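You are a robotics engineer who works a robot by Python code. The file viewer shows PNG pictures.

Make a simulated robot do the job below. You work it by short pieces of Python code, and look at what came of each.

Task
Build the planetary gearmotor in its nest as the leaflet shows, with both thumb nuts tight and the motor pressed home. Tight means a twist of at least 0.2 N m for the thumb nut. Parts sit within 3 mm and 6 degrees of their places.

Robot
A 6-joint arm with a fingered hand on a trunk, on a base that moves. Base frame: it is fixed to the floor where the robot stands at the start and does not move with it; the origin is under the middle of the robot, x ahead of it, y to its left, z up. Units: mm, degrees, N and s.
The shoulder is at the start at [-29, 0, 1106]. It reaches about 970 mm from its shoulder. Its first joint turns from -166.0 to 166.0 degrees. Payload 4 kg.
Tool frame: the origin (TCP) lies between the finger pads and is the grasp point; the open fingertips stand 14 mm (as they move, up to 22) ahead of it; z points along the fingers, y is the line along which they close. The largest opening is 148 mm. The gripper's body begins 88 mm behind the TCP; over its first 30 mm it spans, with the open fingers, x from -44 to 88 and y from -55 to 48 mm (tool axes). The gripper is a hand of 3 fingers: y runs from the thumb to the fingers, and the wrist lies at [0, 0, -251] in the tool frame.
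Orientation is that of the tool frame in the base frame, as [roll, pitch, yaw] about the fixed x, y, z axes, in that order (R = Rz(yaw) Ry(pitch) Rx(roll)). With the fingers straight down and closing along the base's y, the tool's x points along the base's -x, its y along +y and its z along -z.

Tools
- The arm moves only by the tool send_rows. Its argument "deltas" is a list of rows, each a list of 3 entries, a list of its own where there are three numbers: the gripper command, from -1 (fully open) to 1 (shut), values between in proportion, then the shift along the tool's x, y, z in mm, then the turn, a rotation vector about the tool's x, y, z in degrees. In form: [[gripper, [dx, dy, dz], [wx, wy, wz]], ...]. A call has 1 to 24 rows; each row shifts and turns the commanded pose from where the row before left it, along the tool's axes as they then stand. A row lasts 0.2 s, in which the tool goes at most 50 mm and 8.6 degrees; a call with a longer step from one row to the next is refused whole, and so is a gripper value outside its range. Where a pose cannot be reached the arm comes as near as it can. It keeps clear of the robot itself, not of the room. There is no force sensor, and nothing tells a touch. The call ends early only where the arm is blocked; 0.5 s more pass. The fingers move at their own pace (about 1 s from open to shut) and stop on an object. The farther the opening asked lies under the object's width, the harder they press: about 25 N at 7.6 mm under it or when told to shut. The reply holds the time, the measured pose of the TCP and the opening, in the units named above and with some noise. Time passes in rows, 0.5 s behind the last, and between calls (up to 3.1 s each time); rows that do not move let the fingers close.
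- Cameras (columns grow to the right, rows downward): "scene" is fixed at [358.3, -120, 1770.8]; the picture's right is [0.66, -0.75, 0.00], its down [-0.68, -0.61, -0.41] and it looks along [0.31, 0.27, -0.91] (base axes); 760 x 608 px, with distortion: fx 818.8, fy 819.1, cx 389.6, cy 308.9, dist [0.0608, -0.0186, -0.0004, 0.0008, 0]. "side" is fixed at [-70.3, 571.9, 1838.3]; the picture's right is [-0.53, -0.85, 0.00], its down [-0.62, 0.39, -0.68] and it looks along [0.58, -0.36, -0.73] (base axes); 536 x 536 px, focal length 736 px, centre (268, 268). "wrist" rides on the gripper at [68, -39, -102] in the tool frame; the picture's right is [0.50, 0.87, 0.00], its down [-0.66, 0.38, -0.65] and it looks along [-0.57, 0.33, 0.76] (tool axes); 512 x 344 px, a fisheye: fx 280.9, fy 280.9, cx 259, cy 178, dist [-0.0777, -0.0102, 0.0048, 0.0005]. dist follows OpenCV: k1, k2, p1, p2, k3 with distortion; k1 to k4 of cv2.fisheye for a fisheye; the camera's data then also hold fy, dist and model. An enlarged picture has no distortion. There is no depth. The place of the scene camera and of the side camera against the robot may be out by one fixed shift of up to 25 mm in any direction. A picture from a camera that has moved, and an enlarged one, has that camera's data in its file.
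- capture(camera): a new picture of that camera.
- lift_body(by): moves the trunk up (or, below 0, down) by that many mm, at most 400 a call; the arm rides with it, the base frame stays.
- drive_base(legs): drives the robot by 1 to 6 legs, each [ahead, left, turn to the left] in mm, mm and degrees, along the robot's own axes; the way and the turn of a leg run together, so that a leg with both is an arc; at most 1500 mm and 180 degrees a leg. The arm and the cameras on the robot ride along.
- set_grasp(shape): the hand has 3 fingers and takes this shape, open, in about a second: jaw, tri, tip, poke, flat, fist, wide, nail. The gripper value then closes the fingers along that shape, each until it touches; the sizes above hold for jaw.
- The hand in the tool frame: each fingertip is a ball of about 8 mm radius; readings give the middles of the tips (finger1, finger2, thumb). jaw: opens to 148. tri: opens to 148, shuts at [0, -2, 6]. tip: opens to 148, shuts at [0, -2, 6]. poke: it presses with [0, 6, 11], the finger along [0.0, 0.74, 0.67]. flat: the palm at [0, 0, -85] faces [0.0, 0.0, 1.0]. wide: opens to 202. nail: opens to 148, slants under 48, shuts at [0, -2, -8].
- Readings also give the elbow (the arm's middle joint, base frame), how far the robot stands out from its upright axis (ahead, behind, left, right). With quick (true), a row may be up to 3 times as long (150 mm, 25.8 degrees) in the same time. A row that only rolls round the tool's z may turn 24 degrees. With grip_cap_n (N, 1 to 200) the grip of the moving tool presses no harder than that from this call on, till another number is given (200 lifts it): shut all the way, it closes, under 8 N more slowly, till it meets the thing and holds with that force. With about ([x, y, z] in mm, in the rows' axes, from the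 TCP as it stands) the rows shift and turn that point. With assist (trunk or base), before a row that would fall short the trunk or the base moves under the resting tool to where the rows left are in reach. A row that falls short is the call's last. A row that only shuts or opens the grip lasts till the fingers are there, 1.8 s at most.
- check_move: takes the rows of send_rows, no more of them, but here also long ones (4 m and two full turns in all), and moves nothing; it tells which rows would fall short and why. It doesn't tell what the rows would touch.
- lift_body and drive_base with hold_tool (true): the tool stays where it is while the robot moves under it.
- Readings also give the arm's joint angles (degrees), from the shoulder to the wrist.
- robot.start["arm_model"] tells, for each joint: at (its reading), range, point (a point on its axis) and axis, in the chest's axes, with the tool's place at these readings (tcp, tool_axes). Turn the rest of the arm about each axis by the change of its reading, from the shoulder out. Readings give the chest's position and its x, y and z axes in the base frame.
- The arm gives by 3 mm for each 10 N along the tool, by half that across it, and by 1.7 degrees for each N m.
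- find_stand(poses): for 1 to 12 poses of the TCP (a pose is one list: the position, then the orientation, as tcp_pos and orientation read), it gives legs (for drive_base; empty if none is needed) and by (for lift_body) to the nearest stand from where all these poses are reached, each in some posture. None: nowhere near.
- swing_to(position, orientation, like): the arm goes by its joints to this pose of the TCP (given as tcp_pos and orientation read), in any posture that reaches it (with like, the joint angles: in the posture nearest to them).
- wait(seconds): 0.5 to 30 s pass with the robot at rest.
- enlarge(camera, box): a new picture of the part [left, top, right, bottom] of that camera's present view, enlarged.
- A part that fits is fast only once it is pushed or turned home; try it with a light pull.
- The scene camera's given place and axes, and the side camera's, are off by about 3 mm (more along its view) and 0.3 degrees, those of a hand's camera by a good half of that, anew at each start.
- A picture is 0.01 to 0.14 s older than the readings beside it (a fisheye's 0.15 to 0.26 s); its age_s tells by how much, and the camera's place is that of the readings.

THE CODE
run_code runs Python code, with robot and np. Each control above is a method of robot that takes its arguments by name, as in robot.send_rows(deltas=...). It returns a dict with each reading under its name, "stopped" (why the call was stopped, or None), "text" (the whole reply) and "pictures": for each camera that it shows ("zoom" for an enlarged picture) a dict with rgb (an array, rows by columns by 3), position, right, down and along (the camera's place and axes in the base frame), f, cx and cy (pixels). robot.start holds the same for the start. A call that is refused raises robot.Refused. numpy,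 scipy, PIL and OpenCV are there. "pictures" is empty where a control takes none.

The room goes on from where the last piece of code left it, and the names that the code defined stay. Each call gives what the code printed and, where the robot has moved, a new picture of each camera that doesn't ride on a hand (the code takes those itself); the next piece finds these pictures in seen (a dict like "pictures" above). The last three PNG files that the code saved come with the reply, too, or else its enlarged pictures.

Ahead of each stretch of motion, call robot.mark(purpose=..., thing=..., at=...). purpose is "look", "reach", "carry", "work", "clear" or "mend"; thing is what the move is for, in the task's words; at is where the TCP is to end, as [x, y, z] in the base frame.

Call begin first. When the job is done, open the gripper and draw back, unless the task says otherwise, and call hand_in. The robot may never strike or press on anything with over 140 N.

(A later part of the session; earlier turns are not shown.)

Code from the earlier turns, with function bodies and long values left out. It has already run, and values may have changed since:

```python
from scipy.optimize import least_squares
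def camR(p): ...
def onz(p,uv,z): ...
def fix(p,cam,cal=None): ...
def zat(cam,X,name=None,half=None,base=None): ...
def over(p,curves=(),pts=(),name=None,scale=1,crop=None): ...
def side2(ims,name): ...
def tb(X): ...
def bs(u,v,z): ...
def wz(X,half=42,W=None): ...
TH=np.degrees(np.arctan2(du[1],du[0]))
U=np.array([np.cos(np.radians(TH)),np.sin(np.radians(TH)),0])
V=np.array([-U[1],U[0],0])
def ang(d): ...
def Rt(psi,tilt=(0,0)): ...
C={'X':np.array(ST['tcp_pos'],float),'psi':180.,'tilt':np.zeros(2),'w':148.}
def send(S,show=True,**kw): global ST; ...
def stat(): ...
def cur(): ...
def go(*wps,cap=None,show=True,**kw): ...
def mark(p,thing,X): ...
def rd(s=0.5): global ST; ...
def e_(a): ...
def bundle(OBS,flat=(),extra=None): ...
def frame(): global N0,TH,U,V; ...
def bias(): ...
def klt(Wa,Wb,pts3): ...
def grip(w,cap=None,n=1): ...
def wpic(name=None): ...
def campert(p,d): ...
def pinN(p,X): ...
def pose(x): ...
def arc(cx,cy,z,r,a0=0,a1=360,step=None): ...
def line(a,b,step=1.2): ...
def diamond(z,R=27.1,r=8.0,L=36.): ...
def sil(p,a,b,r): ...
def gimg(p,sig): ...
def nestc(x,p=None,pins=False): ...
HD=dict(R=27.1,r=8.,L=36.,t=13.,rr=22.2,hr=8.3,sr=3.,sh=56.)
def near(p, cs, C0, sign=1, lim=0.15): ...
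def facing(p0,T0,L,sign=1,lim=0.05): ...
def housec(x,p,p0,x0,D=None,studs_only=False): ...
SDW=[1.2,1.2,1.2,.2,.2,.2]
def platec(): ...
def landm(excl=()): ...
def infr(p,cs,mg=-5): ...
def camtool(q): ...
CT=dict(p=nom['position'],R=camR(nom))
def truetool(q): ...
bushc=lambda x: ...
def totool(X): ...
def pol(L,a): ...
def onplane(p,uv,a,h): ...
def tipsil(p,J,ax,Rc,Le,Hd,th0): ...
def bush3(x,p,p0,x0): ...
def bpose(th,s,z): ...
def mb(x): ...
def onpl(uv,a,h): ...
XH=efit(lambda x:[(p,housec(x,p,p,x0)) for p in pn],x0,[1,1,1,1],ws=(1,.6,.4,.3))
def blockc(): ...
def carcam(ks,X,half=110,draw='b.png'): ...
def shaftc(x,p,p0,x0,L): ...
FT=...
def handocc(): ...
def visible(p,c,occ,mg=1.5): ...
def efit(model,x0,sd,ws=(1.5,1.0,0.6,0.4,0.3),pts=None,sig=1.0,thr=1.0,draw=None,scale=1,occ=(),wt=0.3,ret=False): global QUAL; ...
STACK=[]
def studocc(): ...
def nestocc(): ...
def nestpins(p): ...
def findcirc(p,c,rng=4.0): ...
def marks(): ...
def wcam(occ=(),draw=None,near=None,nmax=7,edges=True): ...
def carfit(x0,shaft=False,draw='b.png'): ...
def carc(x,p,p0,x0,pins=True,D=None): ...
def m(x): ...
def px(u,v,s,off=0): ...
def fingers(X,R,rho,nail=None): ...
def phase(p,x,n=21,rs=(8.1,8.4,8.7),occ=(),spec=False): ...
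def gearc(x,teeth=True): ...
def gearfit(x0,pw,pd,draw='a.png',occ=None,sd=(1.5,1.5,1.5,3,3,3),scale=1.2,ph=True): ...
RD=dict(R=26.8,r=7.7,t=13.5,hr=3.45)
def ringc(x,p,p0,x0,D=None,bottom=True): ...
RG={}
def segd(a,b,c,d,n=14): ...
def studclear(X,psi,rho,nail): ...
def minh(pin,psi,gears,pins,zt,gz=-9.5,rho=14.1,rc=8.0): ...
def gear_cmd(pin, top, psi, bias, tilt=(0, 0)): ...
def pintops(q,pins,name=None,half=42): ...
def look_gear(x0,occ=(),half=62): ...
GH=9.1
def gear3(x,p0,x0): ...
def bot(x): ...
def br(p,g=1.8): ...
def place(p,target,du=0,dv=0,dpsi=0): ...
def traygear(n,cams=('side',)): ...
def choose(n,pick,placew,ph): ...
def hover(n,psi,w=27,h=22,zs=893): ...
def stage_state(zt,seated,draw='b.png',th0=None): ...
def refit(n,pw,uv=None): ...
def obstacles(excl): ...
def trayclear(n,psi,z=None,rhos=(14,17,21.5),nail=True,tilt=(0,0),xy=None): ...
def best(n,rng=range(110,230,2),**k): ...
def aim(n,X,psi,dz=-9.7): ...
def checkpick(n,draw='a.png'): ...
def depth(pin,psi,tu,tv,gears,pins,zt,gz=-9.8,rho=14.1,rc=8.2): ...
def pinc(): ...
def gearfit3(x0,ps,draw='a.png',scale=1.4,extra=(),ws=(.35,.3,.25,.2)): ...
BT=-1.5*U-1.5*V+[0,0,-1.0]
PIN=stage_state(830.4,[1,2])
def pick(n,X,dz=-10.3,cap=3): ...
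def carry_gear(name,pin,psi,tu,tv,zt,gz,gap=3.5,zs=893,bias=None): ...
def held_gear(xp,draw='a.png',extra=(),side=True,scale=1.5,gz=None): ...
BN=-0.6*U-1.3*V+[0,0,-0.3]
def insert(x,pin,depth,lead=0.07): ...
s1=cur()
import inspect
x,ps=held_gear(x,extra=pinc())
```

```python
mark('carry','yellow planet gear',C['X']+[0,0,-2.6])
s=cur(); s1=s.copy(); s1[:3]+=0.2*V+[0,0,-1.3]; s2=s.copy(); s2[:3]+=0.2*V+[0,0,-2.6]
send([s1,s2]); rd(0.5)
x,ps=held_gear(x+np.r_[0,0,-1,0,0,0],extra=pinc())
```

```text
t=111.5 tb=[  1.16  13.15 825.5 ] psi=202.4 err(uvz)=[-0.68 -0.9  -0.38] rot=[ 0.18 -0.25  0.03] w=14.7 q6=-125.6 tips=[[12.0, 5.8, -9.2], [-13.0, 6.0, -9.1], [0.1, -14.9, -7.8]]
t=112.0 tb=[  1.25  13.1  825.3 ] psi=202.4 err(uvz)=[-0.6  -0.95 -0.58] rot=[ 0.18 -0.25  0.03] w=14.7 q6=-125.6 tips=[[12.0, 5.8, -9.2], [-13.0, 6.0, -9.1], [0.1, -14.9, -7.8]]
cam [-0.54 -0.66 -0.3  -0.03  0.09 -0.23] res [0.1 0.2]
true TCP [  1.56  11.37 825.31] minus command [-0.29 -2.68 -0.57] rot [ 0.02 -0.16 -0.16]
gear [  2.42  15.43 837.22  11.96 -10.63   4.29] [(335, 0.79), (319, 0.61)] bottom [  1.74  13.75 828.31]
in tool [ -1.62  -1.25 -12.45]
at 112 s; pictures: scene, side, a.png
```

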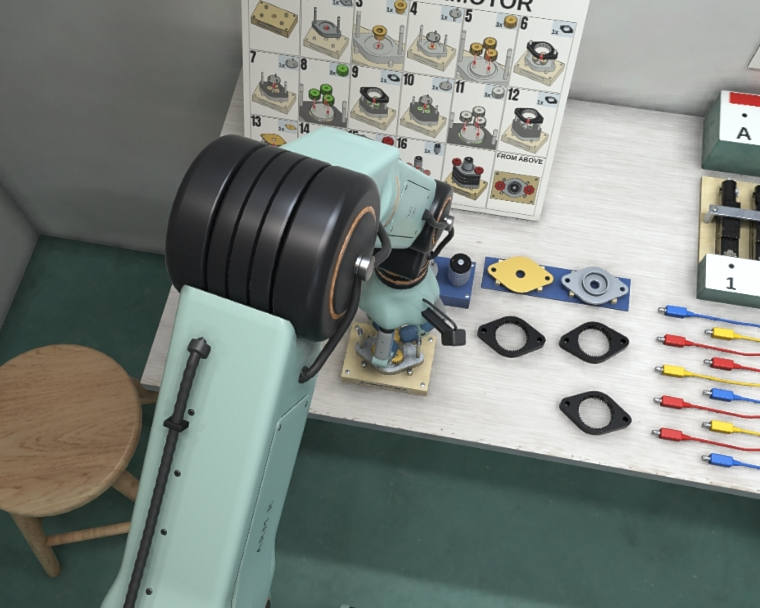

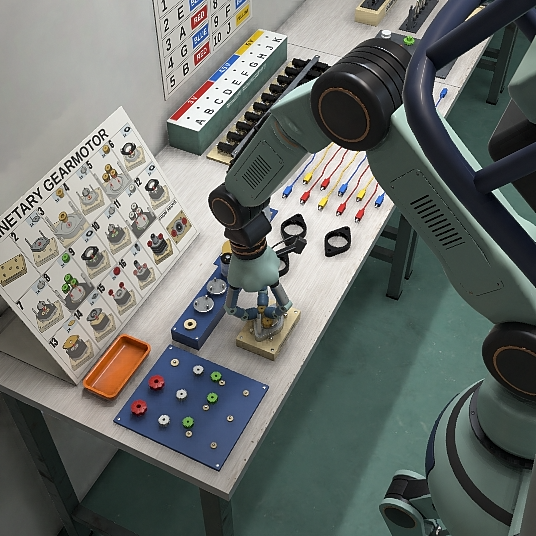

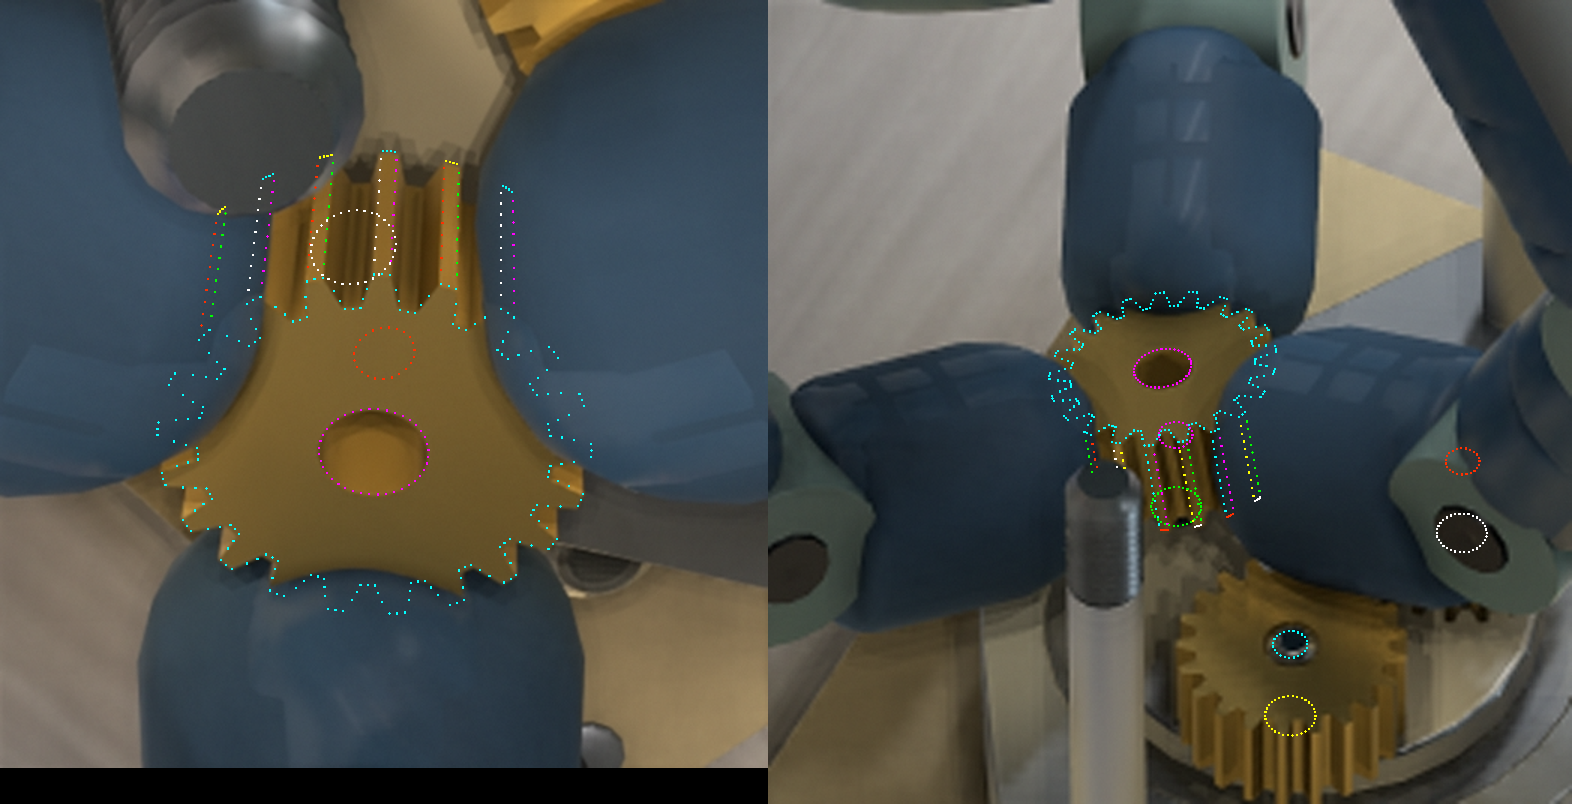

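```python
mark('clear','yellow planet gear',C['X']+[0,0,10])
s=cur(); rows=[]
for w_,dz in((20,0),(20,0.3),(24,2.8),(27,9)):
    t=s.copy(); t[6]=w_; t[2]+=dz; rows.append(t)
send(rows); rd(0.5)
W=wpic(); pw=fix(wz(bs(*PIN[0]),60,W),'wrist'); pd=fix(zat('side',bs(*PIN[0]),half=22),'side')
side2([over(pw,pinc(),scale=1.3),over(pd,pinc(),scale=1.3)],'a.png')
```

```text
t=113.6 tb=[  2.1   15.27 834.9 ] psi=202.4 err(uvz)=[0.25 1.22 0.02] rot=[ 0.32 -0.08  0.01] w=26.0 q6=-125.6 tips=[[18.3, 10.8, -7.1], [-18.6, 10.8, -8.1], [-0.2, -20.6, -7.3]]
t=114.1 tb=[  1.96  15.24 834.8 ] psi=202.4 err(uvz)=[ 0.12  1.19 -0.08] rot=[ 0.14 -0.16  0.01] w=25.9 q6=-125.6 tips=[[18.3, 10.8, -7.1], [-18.6, 10.8, -8.1], [-0.2, -20.6, -7.3]]
at 114 s; pictures: scene, side, a.png
```

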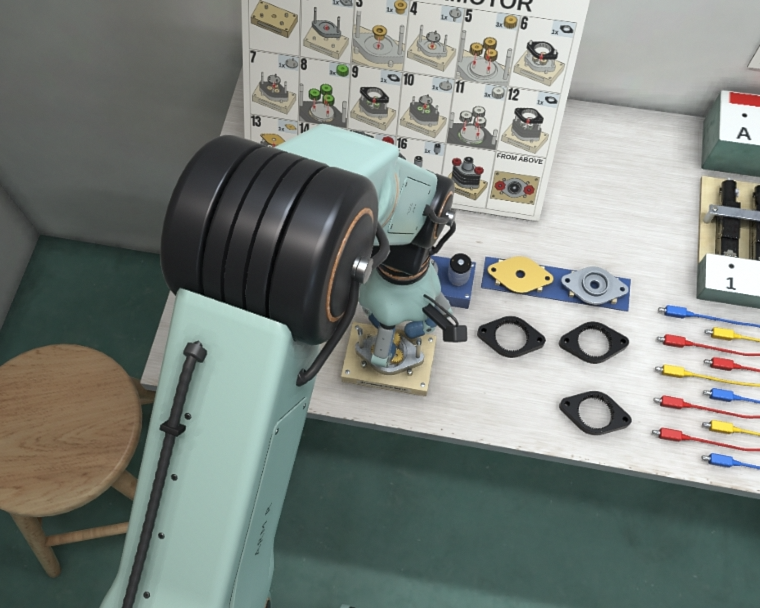

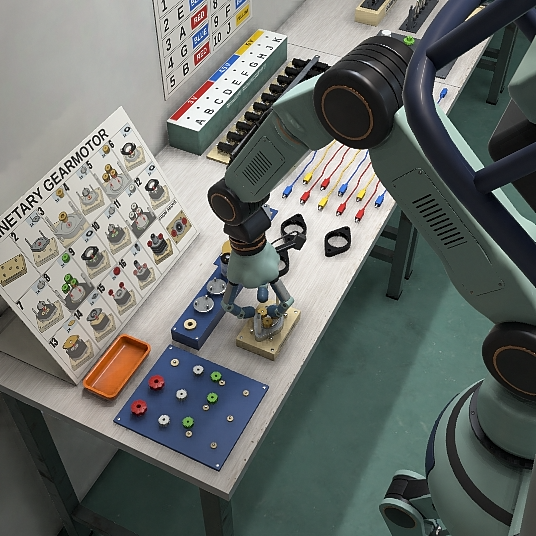

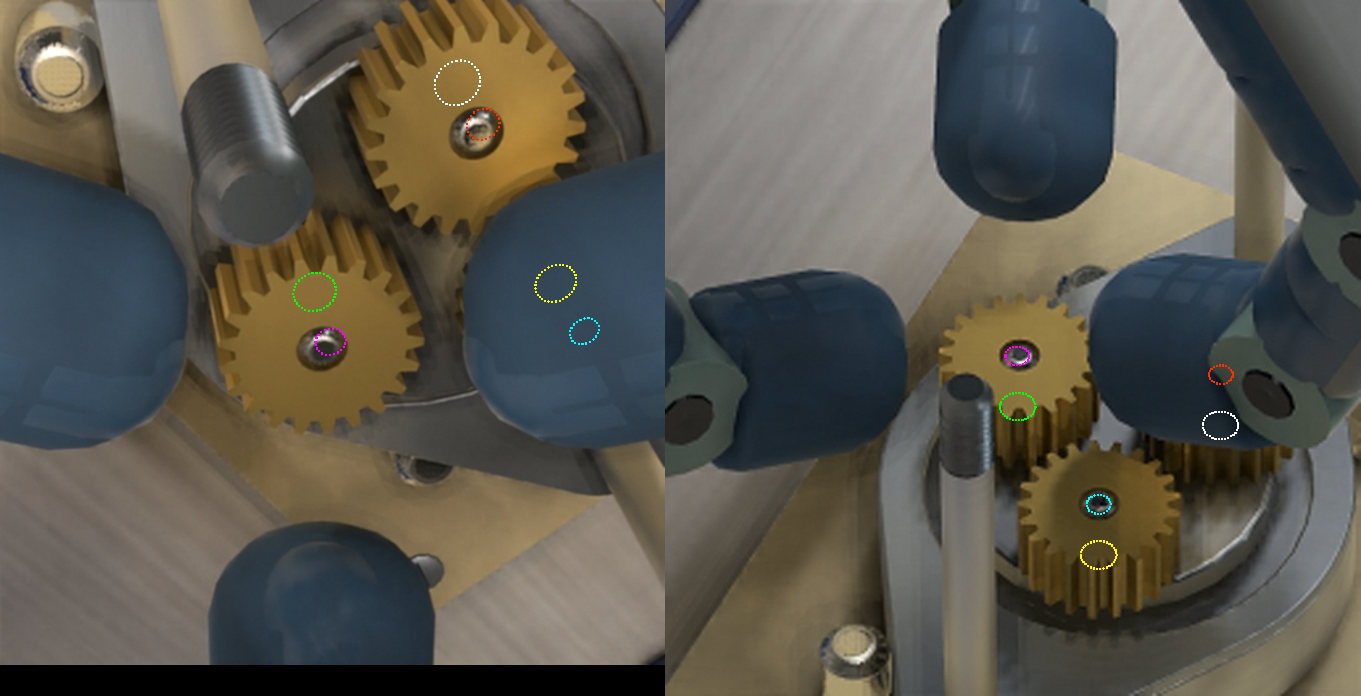

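```python
print(RD,HD,FT,CT, RG, XH, TH)
def ringgrip(xr,psi,ztop=0.8):
    """hand pose for a flank grasp of a diamond with pose xr; ztop = z_tool of its top"""
    out=diamond(0,26.9,7.8); A=tb(pose(xr)(out))[:,:2]; from scipy.spatial import cKDTree
    A=np.vstack([np.linspace(A[i],A[i+1],6) for i in range(len(A)-1)]); T=cKDTree(A)
    dirs=[np.array([np.cos(np.radians(psi+a)),np.sin(np.radians(psi+a))]) for a in(-60,60,180)]
    s=least_squares(lambda y:[T.query(y[:2]+y[2]*d)[0]-8 for d in dirs],np.r_[xr[:2],38.],diff_step=1e-3).x
    return bs(s[0],s[1],xr[2]+ztop),s[2]
for psi in(90,150,210,30):
    X,rho=ringgrip(RG['r1'],psi); 
    cl=min(segd(a,b,bs(70.2,120.4,817),bs(70.2,120.4,845))-r-13.8 for a,b,r in fingers(X,Rt(psi),rho+7,False))
    R=Rt(psi); Xn=X+bs(0,0,890)-bs(*RG['r1'][:3]); cam=dict(position=Xn+R@CT['p'])
    O=[('cap',)+c for c in fingers(Xn,R,rho,False)]+[('palm',Xn+R@[0,0,-88.],49.),('palm',Xn+R@[0,0,-125.],45.)]
    pd=fix(robot.start['pictures']['side'],'side'); psn=fix(robot.start['pictures']['scene'],'scene')
    vis=[[round(visible(p,pose([0,0,890,0])(arc(s*36,0,0,3.5)),O).mean(),2) for s in(1,-1)] for p in(cam,pd,psn)]
    print(psi,tb(X)-RG['r1'][:3],rho,'motor clr',round(cl,1),vis)
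print(tb(pd['position']),tb(psn['position']))
```

```text
{'R': 27.0, 'r': 7.7, 't': 13.05, 'hr': 3.52} {'R': np.float64(26.7913695741544), 'r': 8.0, 'L': 36.0, 't': np.float64(14.613318502638657), 'rr': np.float64(22.322546442139124), 'hr': np.float64(8.348367036207726), 'sr': np.float64(2.859311793389731), 'sh': 56.0} {'rho': [5, 13.3, 27, 36, 54, 82], 't': array([[ 18. , -17. ,  42. , -40. ],
       [ 25.4, -17. ,  47.6, -42. ],
       [ 37.1, -16.4,  56.2, -44.5],
       [ 43.8, -17. ,  60.5, -46. ],
       [ 57.5, -18.4,  67.2, -50. ],
       [ 78.3, -18.2,  66. , -50. ]]), 'f': array([[ 25. , -10. ,  42. , -40. ],
       [ 32.5, -11.6,  47. , -42.5],
       [ 42.3, -11.6,  54. , -44.3],
       [ 51.4, -13.3,  59.2, -46.8],
       [ 64.9, -16. ,  66.3, -50.5],
       [ 78.3, -18.2,  66. , -50. ]])} {'p': array([  63.61,  -39.7 , -101.65]), 'R': array([[ 0.5 ,  0.87, -0.  ],
       [-0.66,  0.38, -0.65],
       [-0.56,  0.33,  0.76]])} {'r1': array([150.2 ,  60.08, 794.45,  -0.02]), 'r2': array([256.09,  71.17, 794.28,   9.17]), 'r3': array([264.95, -23.38, 794.35,  -5.84])} [  0.47   0.28 817.12  -0.12] -58.77680713255255
90 [-0.01  2.35  0.8 ] 37.25280885755341 motor clr 12.4 [[np.float64(1.0), np.float64(1.0)], [np.float64(0.62), np.float64(1.0)], [np.float64(1.0), np.float64(0.0)]]
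150 [ 0.01 -2.35  0.8 ] 37.2528088591328 motor clr 55.2 [[np.float64(0.68), np.float64(1.0)], [np.float64(0.06), np.float64(1.0)], [np.float64(0.0), np.float64(0.0)]]
210 [-0.01  2.35  0.8 ] 37.25280885755341 motor clr 12.4 [[np.float64(1.0), np.float64(1.0)], [np.float64(0.62), np.float64(1.0)], [np.float64(1.0), np.float64(0.0)]]
30 [ 0.01 -2.35  0.8 ] 37.2528088591328 motor clr 55.2 [[np.float64(1.0), np.float64(1.0)], [np.float64(0.06), np.float64(1.0)], [np.float64(0.0), np.float64(0.0)]]
[-741.75 -370.43 1844.58] [  70.12 -365.76 1778.96]
at 114 s; pictures: none, as the robot has not moved
```

```python
Xg,rho=ringgrip(RG['r1'],210)
top=bs(12,16,906)
mark('clear','yellow planet gear',top)
go({'X':C['X']+[0,0,45]+2*V,'v':25,'r':12,'tilt':C['tilt']*0.5},{'X':top,'tilt':(0,0),'psi':206,'v':25})
ST=robot.set_grasp(shape='tip'); C['w']=148; stat()
STACK[:]=[]
W,dW,qb=wcam(); X,R=truetool(qb)
pw=campert(fix(wz(bs(0,0,828),50,W),'wrist'),dW)
xs=[]
for q in PIN:
    c=pose(q)(arc(0,0,0,2.3)); sh,_,_=findcirc(pw,c,1.5); x0=np.r_[tb(onz(pw,pinN(pw,c).mean(0)+sh,830.45)),0]; x0[3]=phase(pw,x0,occ=studocc())[0]
    xx=efit(lambda x:[(pw,gearc(x))],x0,[1,1,.01,2],ws=(.6,.4,.3),occ=studocc()); xs.append(xx); print(xx,QUAL)
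xs=np.array(xs); m=xs[:,:2].mean(0); th=np.degrees(np.arctan2(*(xs[:,:2]-m)[:,[1,0]].T)); t0=np.mean((th-[0,120,240]-th[0]+180)%360-180)+th[0]
print(m,t0,(-(33/21)*(t0-XH[3])+XH[3])%(360/21))
over(pw,sum([gearc(xx) for xx in xs],[]),name='a.png',scale=1.5);
```

```text
t=115.5 tb=[ 12.57  12.67 903.9 ] psi=206.2 err(uvz)=[ 0.57 -3.33 -2.1 ] rot=[-0.04  0.09  0.18] w=25.9 q6=-131.7 tips=[[18.3, 10.8, -7.1], [-18.6, 10.8, -8.1], [-0.2, -20.6, -7.3]]
t=116.4 tb=[ 12.43  12.64 903.8 ] psi=206.2 err(uvz)=[ 0.43 -3.36 -2.2 ] rot=[-0.18  0.14  0.18] w=140.6 q6=-131.6 tips=[[68.9, 40.7, 7.1], [-68.2, 39.3, 6.9], [0.2, -80.3, 6.3]]
cam [-0.12 -0.9  -2.18  0.22  0.12 -0.03] res [1.3 0.6 1.6 0.9 0.5 0.8 1. ]
true TCP [ 12.56  11.49 902.02] minus command [ 0.56 -4.51 -3.98] rot [-0.25  0.35 -0.06]
[  2.52  13.68 830.45   9.19] [(251, 0.76)]
[-12.65  -3.81 830.45  13.01] [(251, 0.8)]
[ 10.02  -7.89 830.45   9.2 ] [(251, 0.78)]
[-0.03  0.66] 79.3506324990141 12.127760573742634
at 116 s; pictures: scene, side, a.png
```

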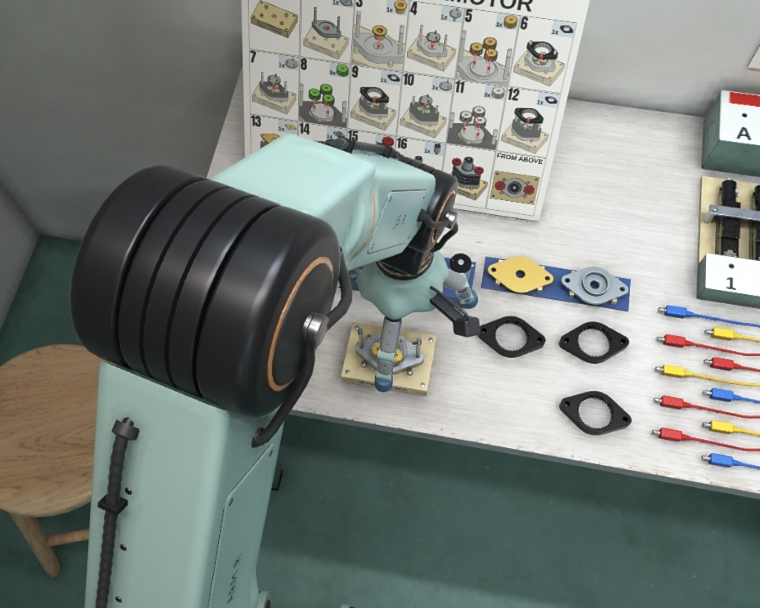

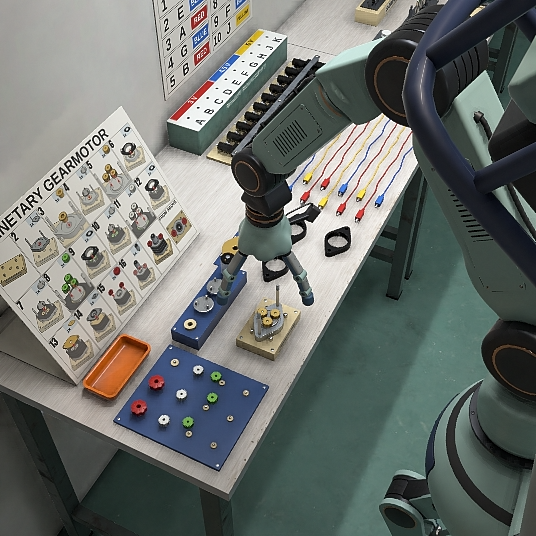

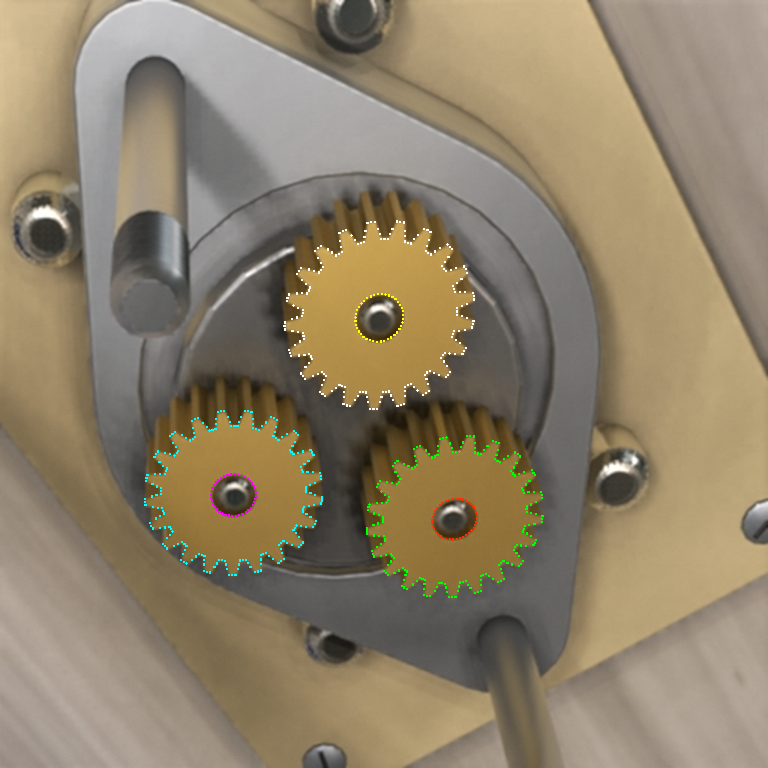

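```python
PIN=np.c_[xs[:,:2],[830.4]*3]
Xg,rho=ringgrip(RG['r1'],210,0.9)
mark('reach','ring gear',Xg)
go({'X':np.r_[Xg[:2],895],'psi':210,'w':74,'v':40,'r':45},{'X':Xg+[0,0,24],'v':18},show=False); rd(0.5)
W=wpic('b.png'); P0=fix(W,'wrist')
pw=fix(wz(bs(*RG['r1'][:3]),105,W),'wrist'); pd=fix(zat('side',bs(*RG['r1'][:3]),half=44),'side'); psn=fix(zat('scene',bs(*RG['r1'][:3]),half=50),'scene')
x0=np.r_[RG['r1'],0,0]
side2([over(p,ringc(x0,p,p,x0)) for p in(pw,pd,psn)],'a.png')
```

```text
t=119.3 tb=[149.79  60.23 818.5 ] psi=210.0 err(uvz)=[-0.4  -2.21 -0.85] rot=[-0.22 -0.01 -0.02] w=74.6 q6=-150.5 tips=[[37.7, 22.2, 5.1], [-39.2, 22.4, 6.2], [-1.0, -44.9, 6.2]]
at 119 s; pictures: scene, side, b.png, a.png
```

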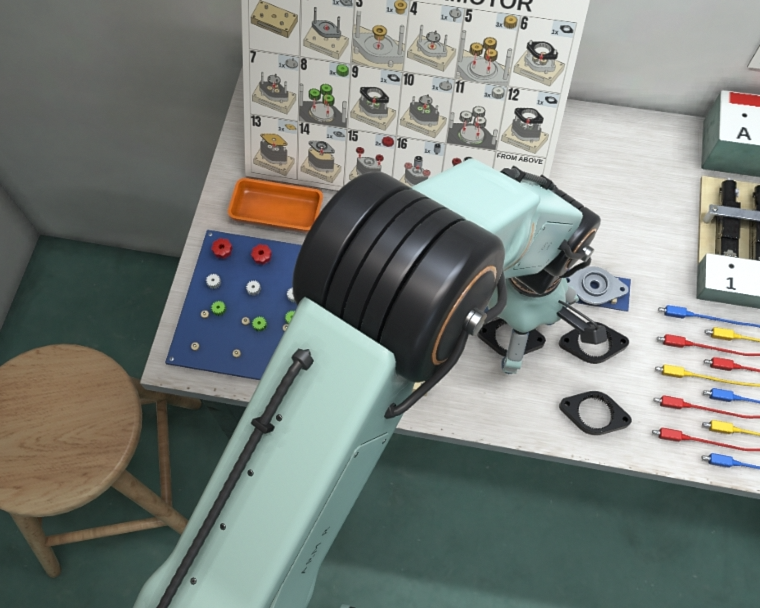

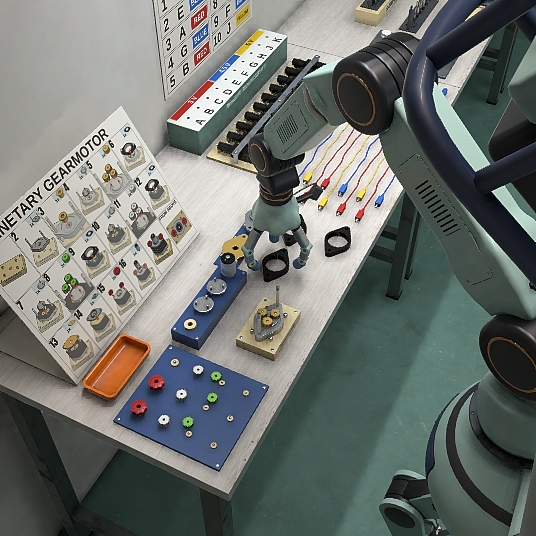

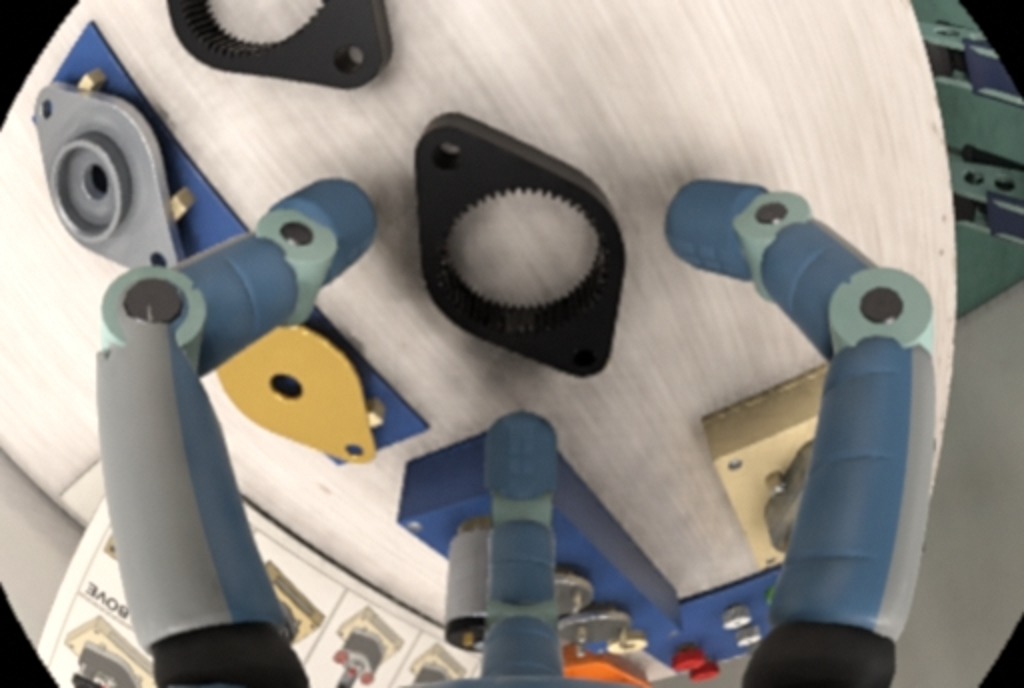

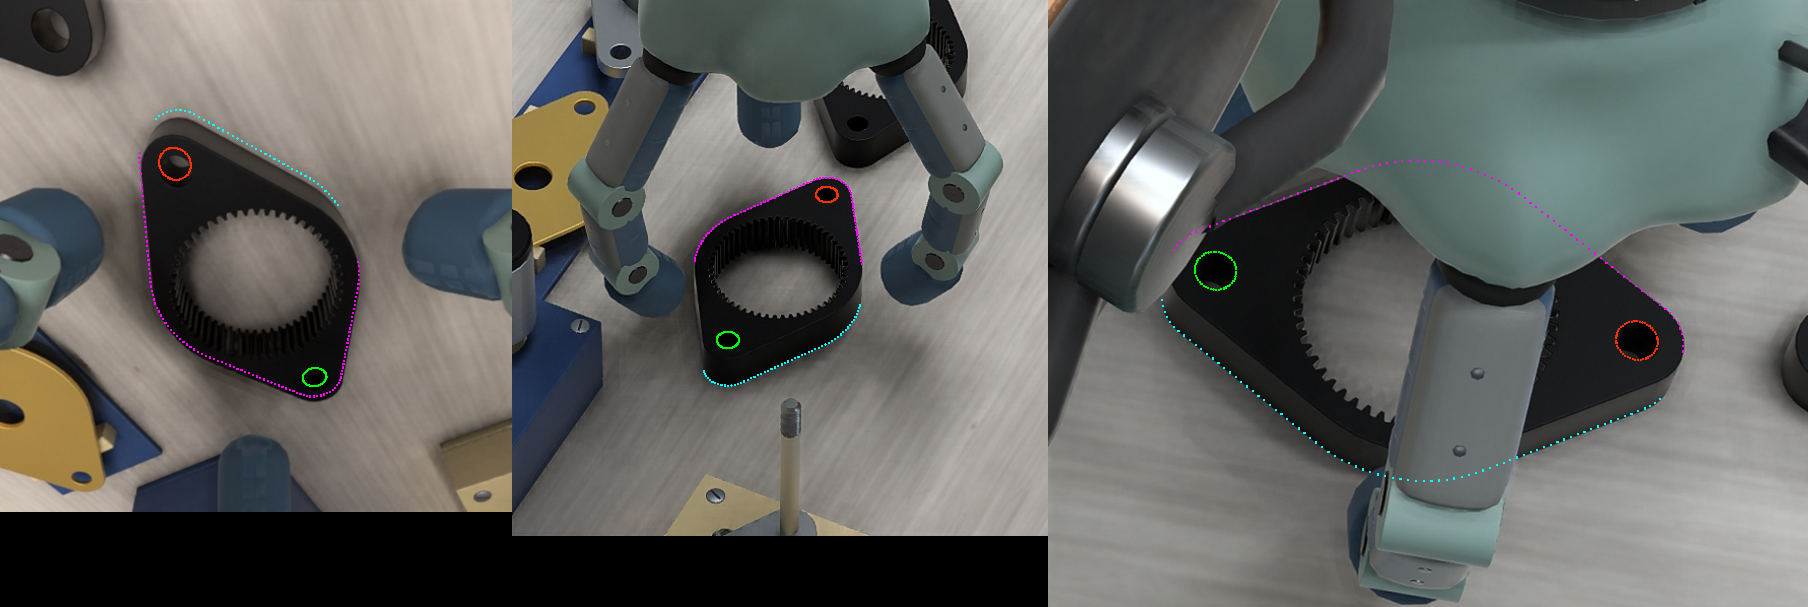

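```python
def ringcam(xr,draw='a.png',extra=None):
    W=wpic(); P0=fix(W,'wrist'); x0=np.r_[xr[:4],0,0]; pw=fix(wz(bs(*xr[:3]),105,W),'wrist')
    def m(d):
        q=campert(pw,d); return [(q,ringc(x0,q,pw,x0))]
    d=efit(m,np.zeros(6),SDW,ws=(3,2,1.4,1,.6,.4,.3),occ=handocc(),draw=draw,scale=1.3); print('cam',d,QUAL)
    return truetool(campert(P0,d))
X,R=ringcam(RG['r1'])
print(SDW, tb(Xg))
```

```text
cam [-0.29 -1.37 -0.2  -0.04 -0.18 -0.1 ] [(262, 0.72)]
true TCP [151.03  58.57 817.6 ] minus command [ 0.84 -3.86 -1.76] rot [ 0.05 -0.2  -0.07]
[1.2, 1.2, 1.2, 0.2, 0.2, 0.2] [150.19  62.43 795.35]
at 119 s; pictures: a.png
```

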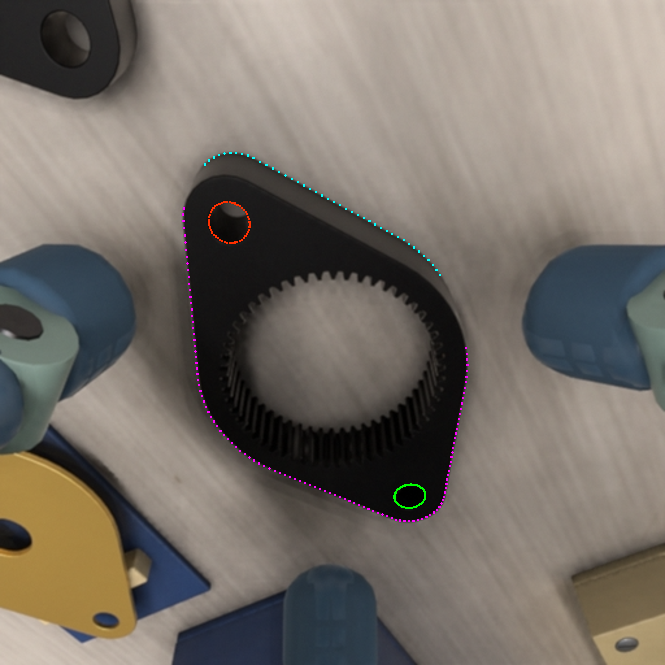

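```python
Xt=C['X']+(Xg-Rt(210)@np.array([-.9,-.9,0])-X)+[0,0,0.2]
go({'X':Xt+[0,0,12],'v':8,'r':3},{'X':Xt+[0,0,3],'v':7,'r':1},{'X':Xt,'v':3,'w':68}); 
X,R=ringcam(RG['r1'])
```

```text
t=121.0 tb=[149.56  65.05 798.1 ] psi=210.0 err(uvz)=[ 0.54 -0.02  0.79] rot=[-0.22 -0.01 -0.02] w=67.8 q6=-150.3 tips=[[35.9, 20.2, 5.5], [-36.6, 20.3, 5.8], [0.9, -40.5, 6.1]]
cam [-1.9  -0.17 -0.53  0.01 -0.11  0.02] [(263, 0.74)]
true TCP [149.67  62.53 797.81] minus command [ 0.65 -2.54  0.5 ] rot [ 0.05 -0.25 -0.09]
at 121 s; pictures: scene, side, a.png
```

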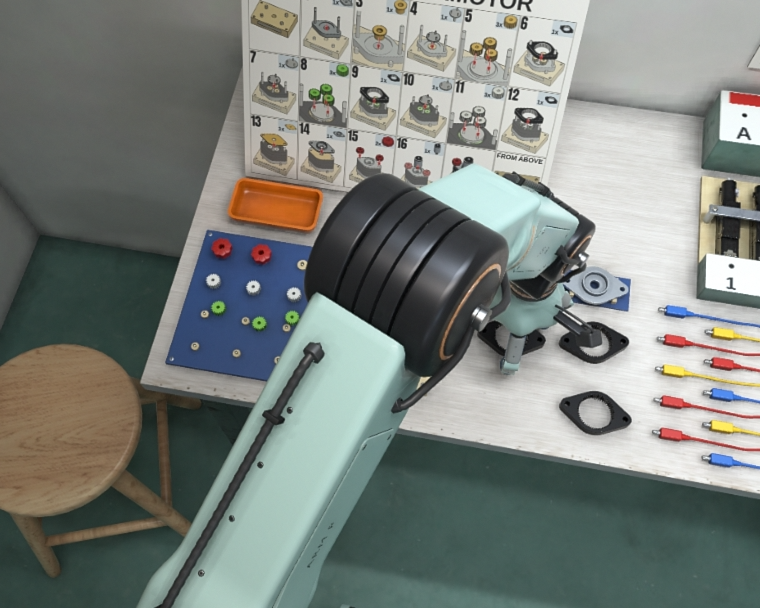

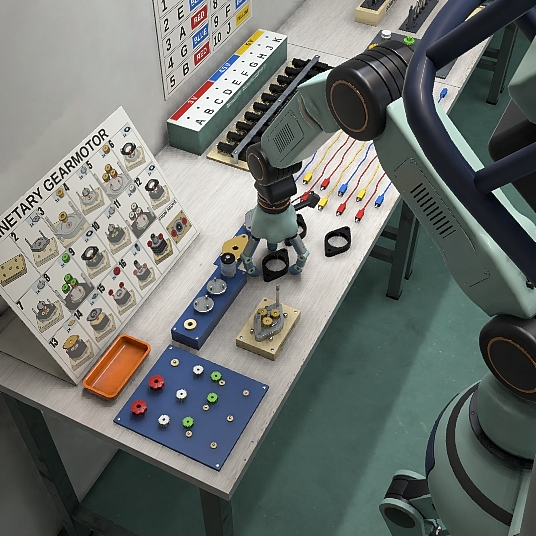

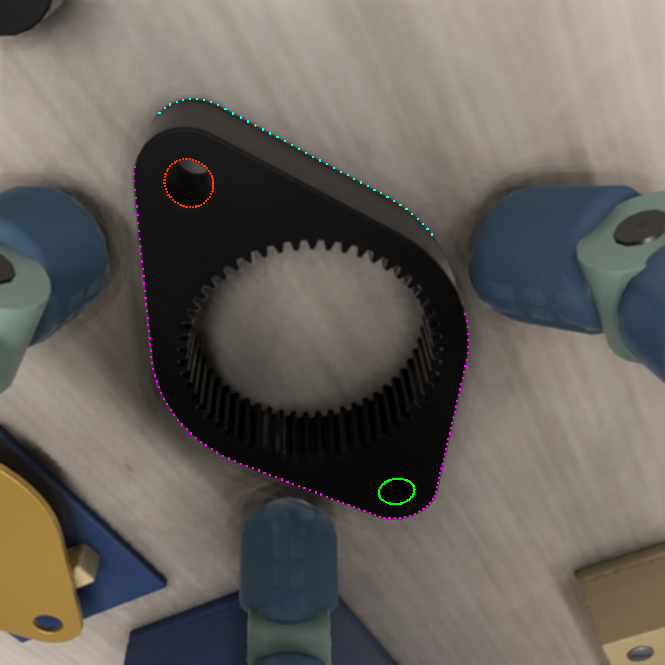

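```python
s=cur(); s[2]-=2.0; send([s,s],show=False); grip(0,cap=7)
def held_ring(xp,draw='a.png',extra=(),cams=('side',),tool=None,scale=1.2,half=105,D=None):
    """ring pose from wrist + fixed cameras"""
    W,dW,qb=wcam(occ=[('dia',np.r_[xp[:4]],xp[2],3.),('dia',np.r_[xp[:4]],xp[2]-12,3.)]); X,R=truetool(qb); x0=np.r_[xp,np.zeros(6-len(xp))].astype(float)
    if tool is not None: x0[:3]=tb(X+R@tool)
    pw=campert(fix(wz(bs(*x0[:3]),half,W),'wrist'),dW); ps=[pw]+[fix(zat(c,bs(*x0[:3])-[0,0,8],half=40 if c=='side' else 50),c) for c in cams]
    O=handocc()+(studocc() if np.hypot(*x0[:2])<80 else [])
    x=efit(lambda x:[(p,ringc(x,p,p,x0,D)) for p in ps],x0,[2,2,2,2,2,2],ws=(2.5,1.8,1.2,.8,.5,.3),occ=O)
    tl=R.T@(bs(*x[:3])-X); print('ring',x,QUAL,'in tool',tl)
    side2([over(p,[c[v] for c in ringc(x,p,p,x0,D) for v in[visible(p,c,O,-1)] if v.any()]+list(extra),scale=scale) for p in ps],draw)
    return x,tl,ps
xr,tl,ps=held_ring(RG['r1'])
```

```text
t=122.8 tb=[149.06  64.41 794.7 ] psi=210.0 err(uvz)=[ 0.04 -0.65 -0.61] rot=[-0.14  0.04 -0.02] w=54.2 q6=-150.4 tips=[[31.1, 18.2, 5.6], [-31.4, 16.7, 5.0], [-0.4, -32.0, 5.6]]
cam [0. 0. 0. 0. 0. 0.] res []
true TCP [149.24  64.01 794.64] minus command [ 0.22 -1.05 -0.67] rot [-0.08 -0.19 -0.1 ]
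ring [149.2   61.28 793.91  -1.7   -0.14  -0.27] [(246, 0.53), (226, 0.9)] in tool [2.35 1.4  0.74]
at 123 s; pictures: scene, side, a.png
```

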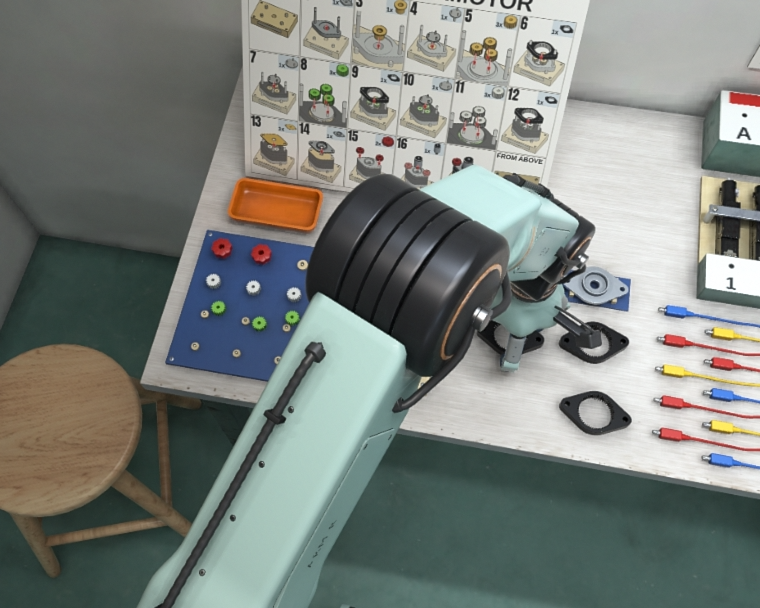

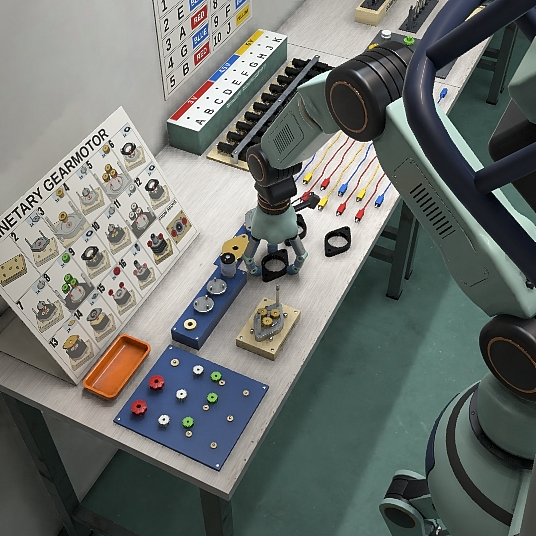

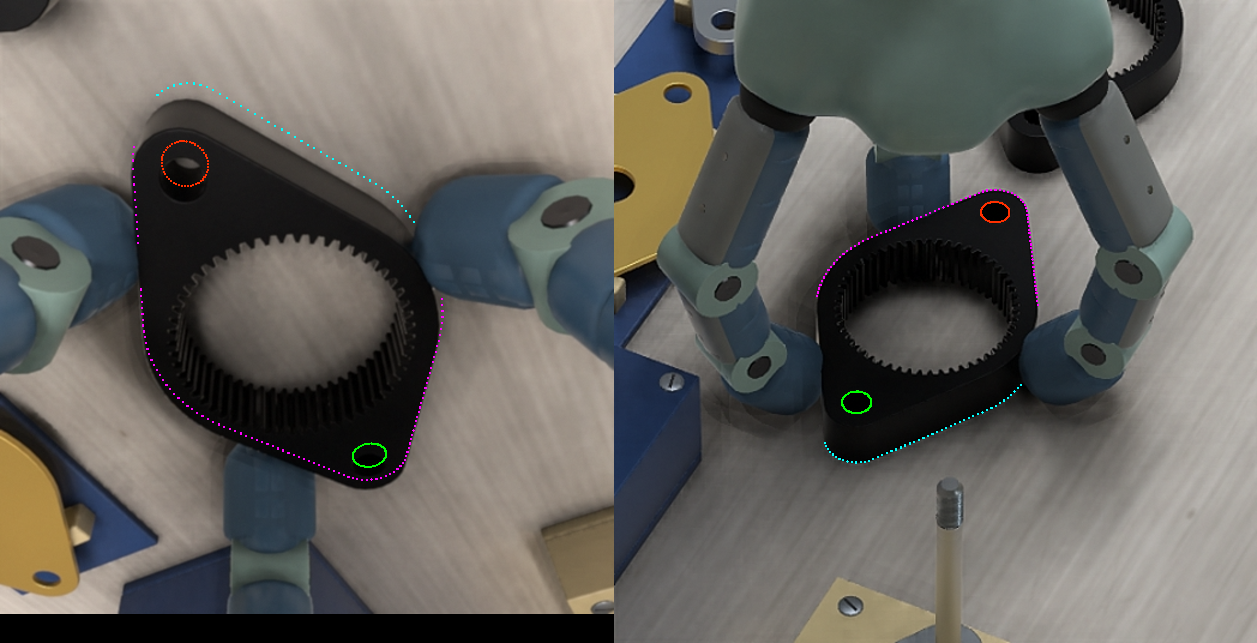

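```python
def ring_in_tool(xp,draw='a.png',D=None,half=105,model=None):
    model=model or ringc
    W=wpic(); P0=fix(W,'wrist'); x0=np.r_[xp,np.zeros(6-len(xp))].astype(float); pw=fix(wz(bs(*x0[:3]),half,W),'wrist')
    x=efit(lambda x:[(pw,model(x,pw,pw,x0,D))],x0,[3,3,3,2,2,2],ws=(4,3,2,1.4,1,.6,.4,.3),occ=handocc(),draw=draw,scale=1.2)
    R=camR(P0).T@CT['R']; X=P0['position']-R@CT['p']; T=pose(x); Rr=(T(np.eye(3))-T(np.zeros(3))).T
    print('wrist-only',x,QUAL,'in tool',R.T@(bs(*x[:3])-X)); return R.T@(bs(*x[:3])-X),R.T@Rr
def xof(t,Rr):
    yaw=ang(Rr[:,0]); n=Rr[:,2]; return np.r_[tb(t),(yaw+90)%180-90,-np.degrees(np.arcsin(n@V)),np.degrees(np.arcsin(n@U))]
tl,Rl=ring_in_tool(xr)
Rn=Rt(210); print(xof(C['X']+Rn@tl,Rn@Rl))
```

```text
wrist-only [147.54  62.72 794.59  -1.59  -0.64  -0.04] [(245, 0.72)] in tool [0.27 2.12 0.05]
[147.32  63.77 795.27  -1.5   -0.56   0.14]
at 123 s; pictures: a.png
```

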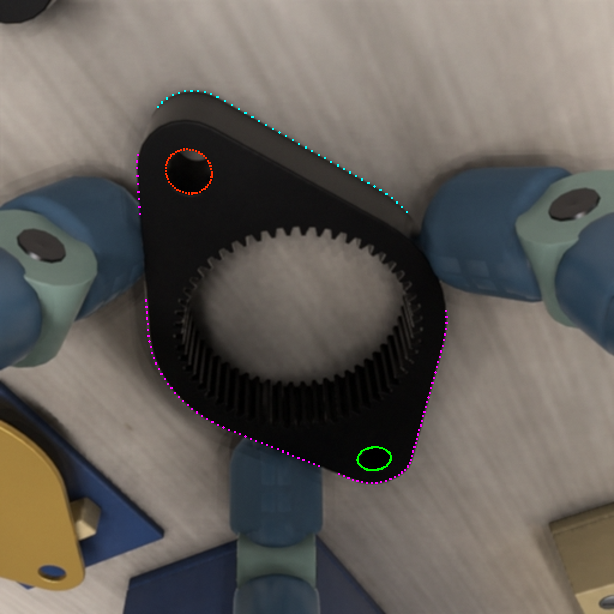

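```python
grip(0,cap=10)
psi=211.4; Rn=Rt(psi); BN=np.array(BN)
tg=bs(XH[0],XH[1],873+4.5+13)-Rn@tl-(-0.2*U-2.3*V+[0,0,-0.8])
mark('carry','ring gear',tg-[0,0,60])
go({'dz':8,'v':8,'r':3},{'z':903,'v':32,'r':40},{'X':np.r_[tg[:2],903],'psi':psi,'v':35,'r':8},{'X':tg,'v':8},show=False); rd(0.6)
STACK[:]=[]
def studs(): return [pose(XH)(arc(s*36,0,873-XH[2],2.3)) for s in(1,-1)]
xr,tl2,ps=held_ring(np.r_[XH[:2],890.5,0],tool=tl,extra=studs())
```

```text
t=123.4 tb=[149.02  64.55 794.7 ] psi=210.0 err(uvz)=[ 0.   -0.51 -0.61] rot=[-0.22 -0.01 -0.02] w=53.3 q6=-150.3 tips=[[31.1, 18.2, 5.6], [-30.7, 16.9, 5.5], [-0.4, -32.0, 5.6]]
t=126.6 tb=[  2.39   3.41 893.2 ] psi=211.4 err(uvz)=[ 0.05 -0.51  1.85] rot=[-0.27  0.07 -0.02] w=53.5 q6=-136.0 tips=[[31.2, 18.2, 5.1], [-30.7, 16.9, 5.5], [0.0, -30.8, 4.3]]
cam [ 0.04 -0.49 -0.86 -0.1   0.13 -0.19] res [ 1.1  0.9  0.8  0.2  0.9 11.5  0.9]
true TCP [  2.85   1.36 892.17] minus command [ 0.51 -2.55  0.83] rot [-0.34  0.12 -0.21]
ring [  0.9   -1.02 893.21  -0.28  -0.26  -0.33] [(250, 0.66), (202, 0.9)] in tool [ 1.04  2.9  -1.02]
at 127 s; pictures: scene, side, a.png
```

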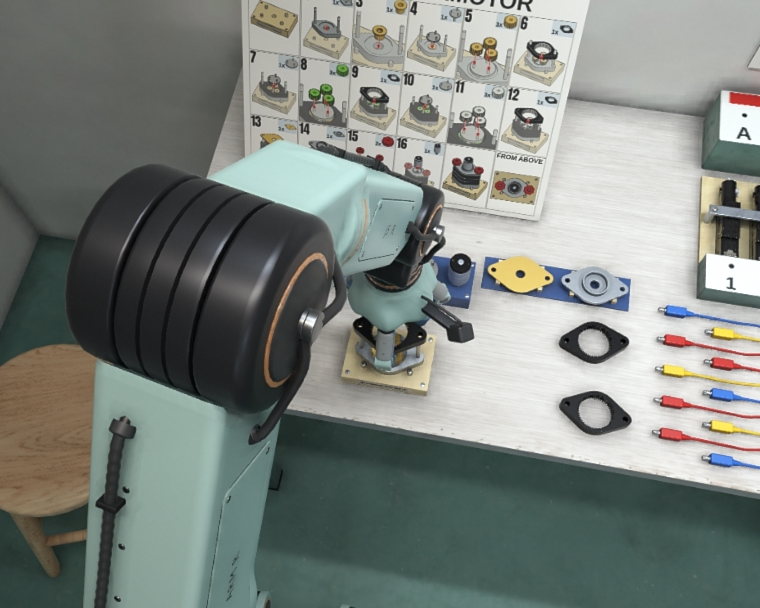

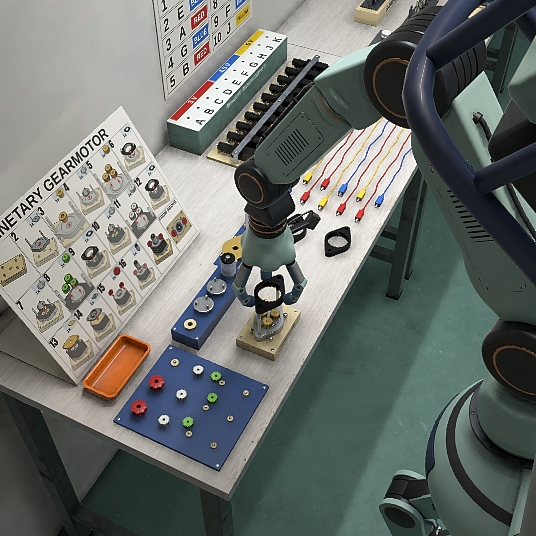

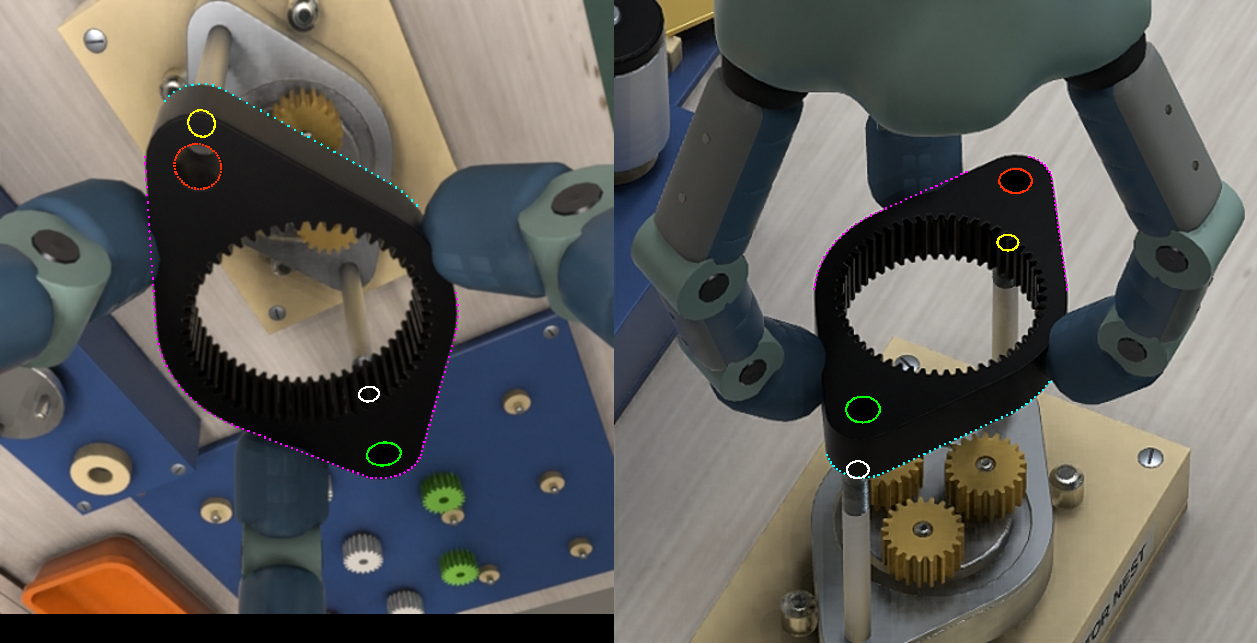

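```python
def shiftrows(du,dv,dz,n=2,dpsi=0):
    s=cur(); return [s+np.r_[(du*U+dv*V+[0,0,dz])*(k+1)/n,dpsi*(k+1)/n,0,0,0] for k in range(n)]
send(shiftrows(XH[0]-xr[0],XH[1]-xr[1],-4.5,3,0.15),show=False); rd(0.5)
xr,tl,ps=held_ring(np.r_[XH[:2],888.7,0],tool=tl2,extra=studs(),cams=('side','scene'),scale=1.0)
xh=efit(lambda x:[(p,housec(x,p,p,XH,studs_only=True)) for p in ps],np.r_[XH[:4],0,0],[1,1,.01,1,.2,.2],ws=(.8,.5,.3),occ=handocc()+[('dia',xr,xr[2],3.,19.),('dia',xr,xr[2]-13,3.,19.)]); print(xh,QUAL)
```

```text
t=128.1 tb=[  1.67   3.37 886.1 ] psi=211.4 err(uvz)=[-0.24 -1.84 -0.75] rot=[-0.27  0.07 -0.17] w=53.1 q6=-135.8 tips=[[31.2, 18.2, 5.1], [-30.7, 16.9, 5.5], [-0.1, -32.4, 5.5]]
cam [-0.42 -0.05 -1.64 -0.02  0.15 -0.3 ] res [ 1.2  0.8  0.7  0.4  0.9 12.4  1.2]
true TCP [  1.56   1.92 886.35] minus command [-0.35 -3.3  -0.5 ] rot [-0.41  0.12 -0.35]
ring [ -0.4   -0.54 887.19  -0.23  -0.18  -0.09] [(251, 0.59), (208, 0.9), (136, 0.71)] in tool [ 1.09  2.96 -0.82]
[ -0.02   0.55 817.12  -0.16  -0.09  -0.07] [(56, 0.5), (59, 0.8), (44, 0.89)]
at 128 s; pictures: scene, side, a.png
```

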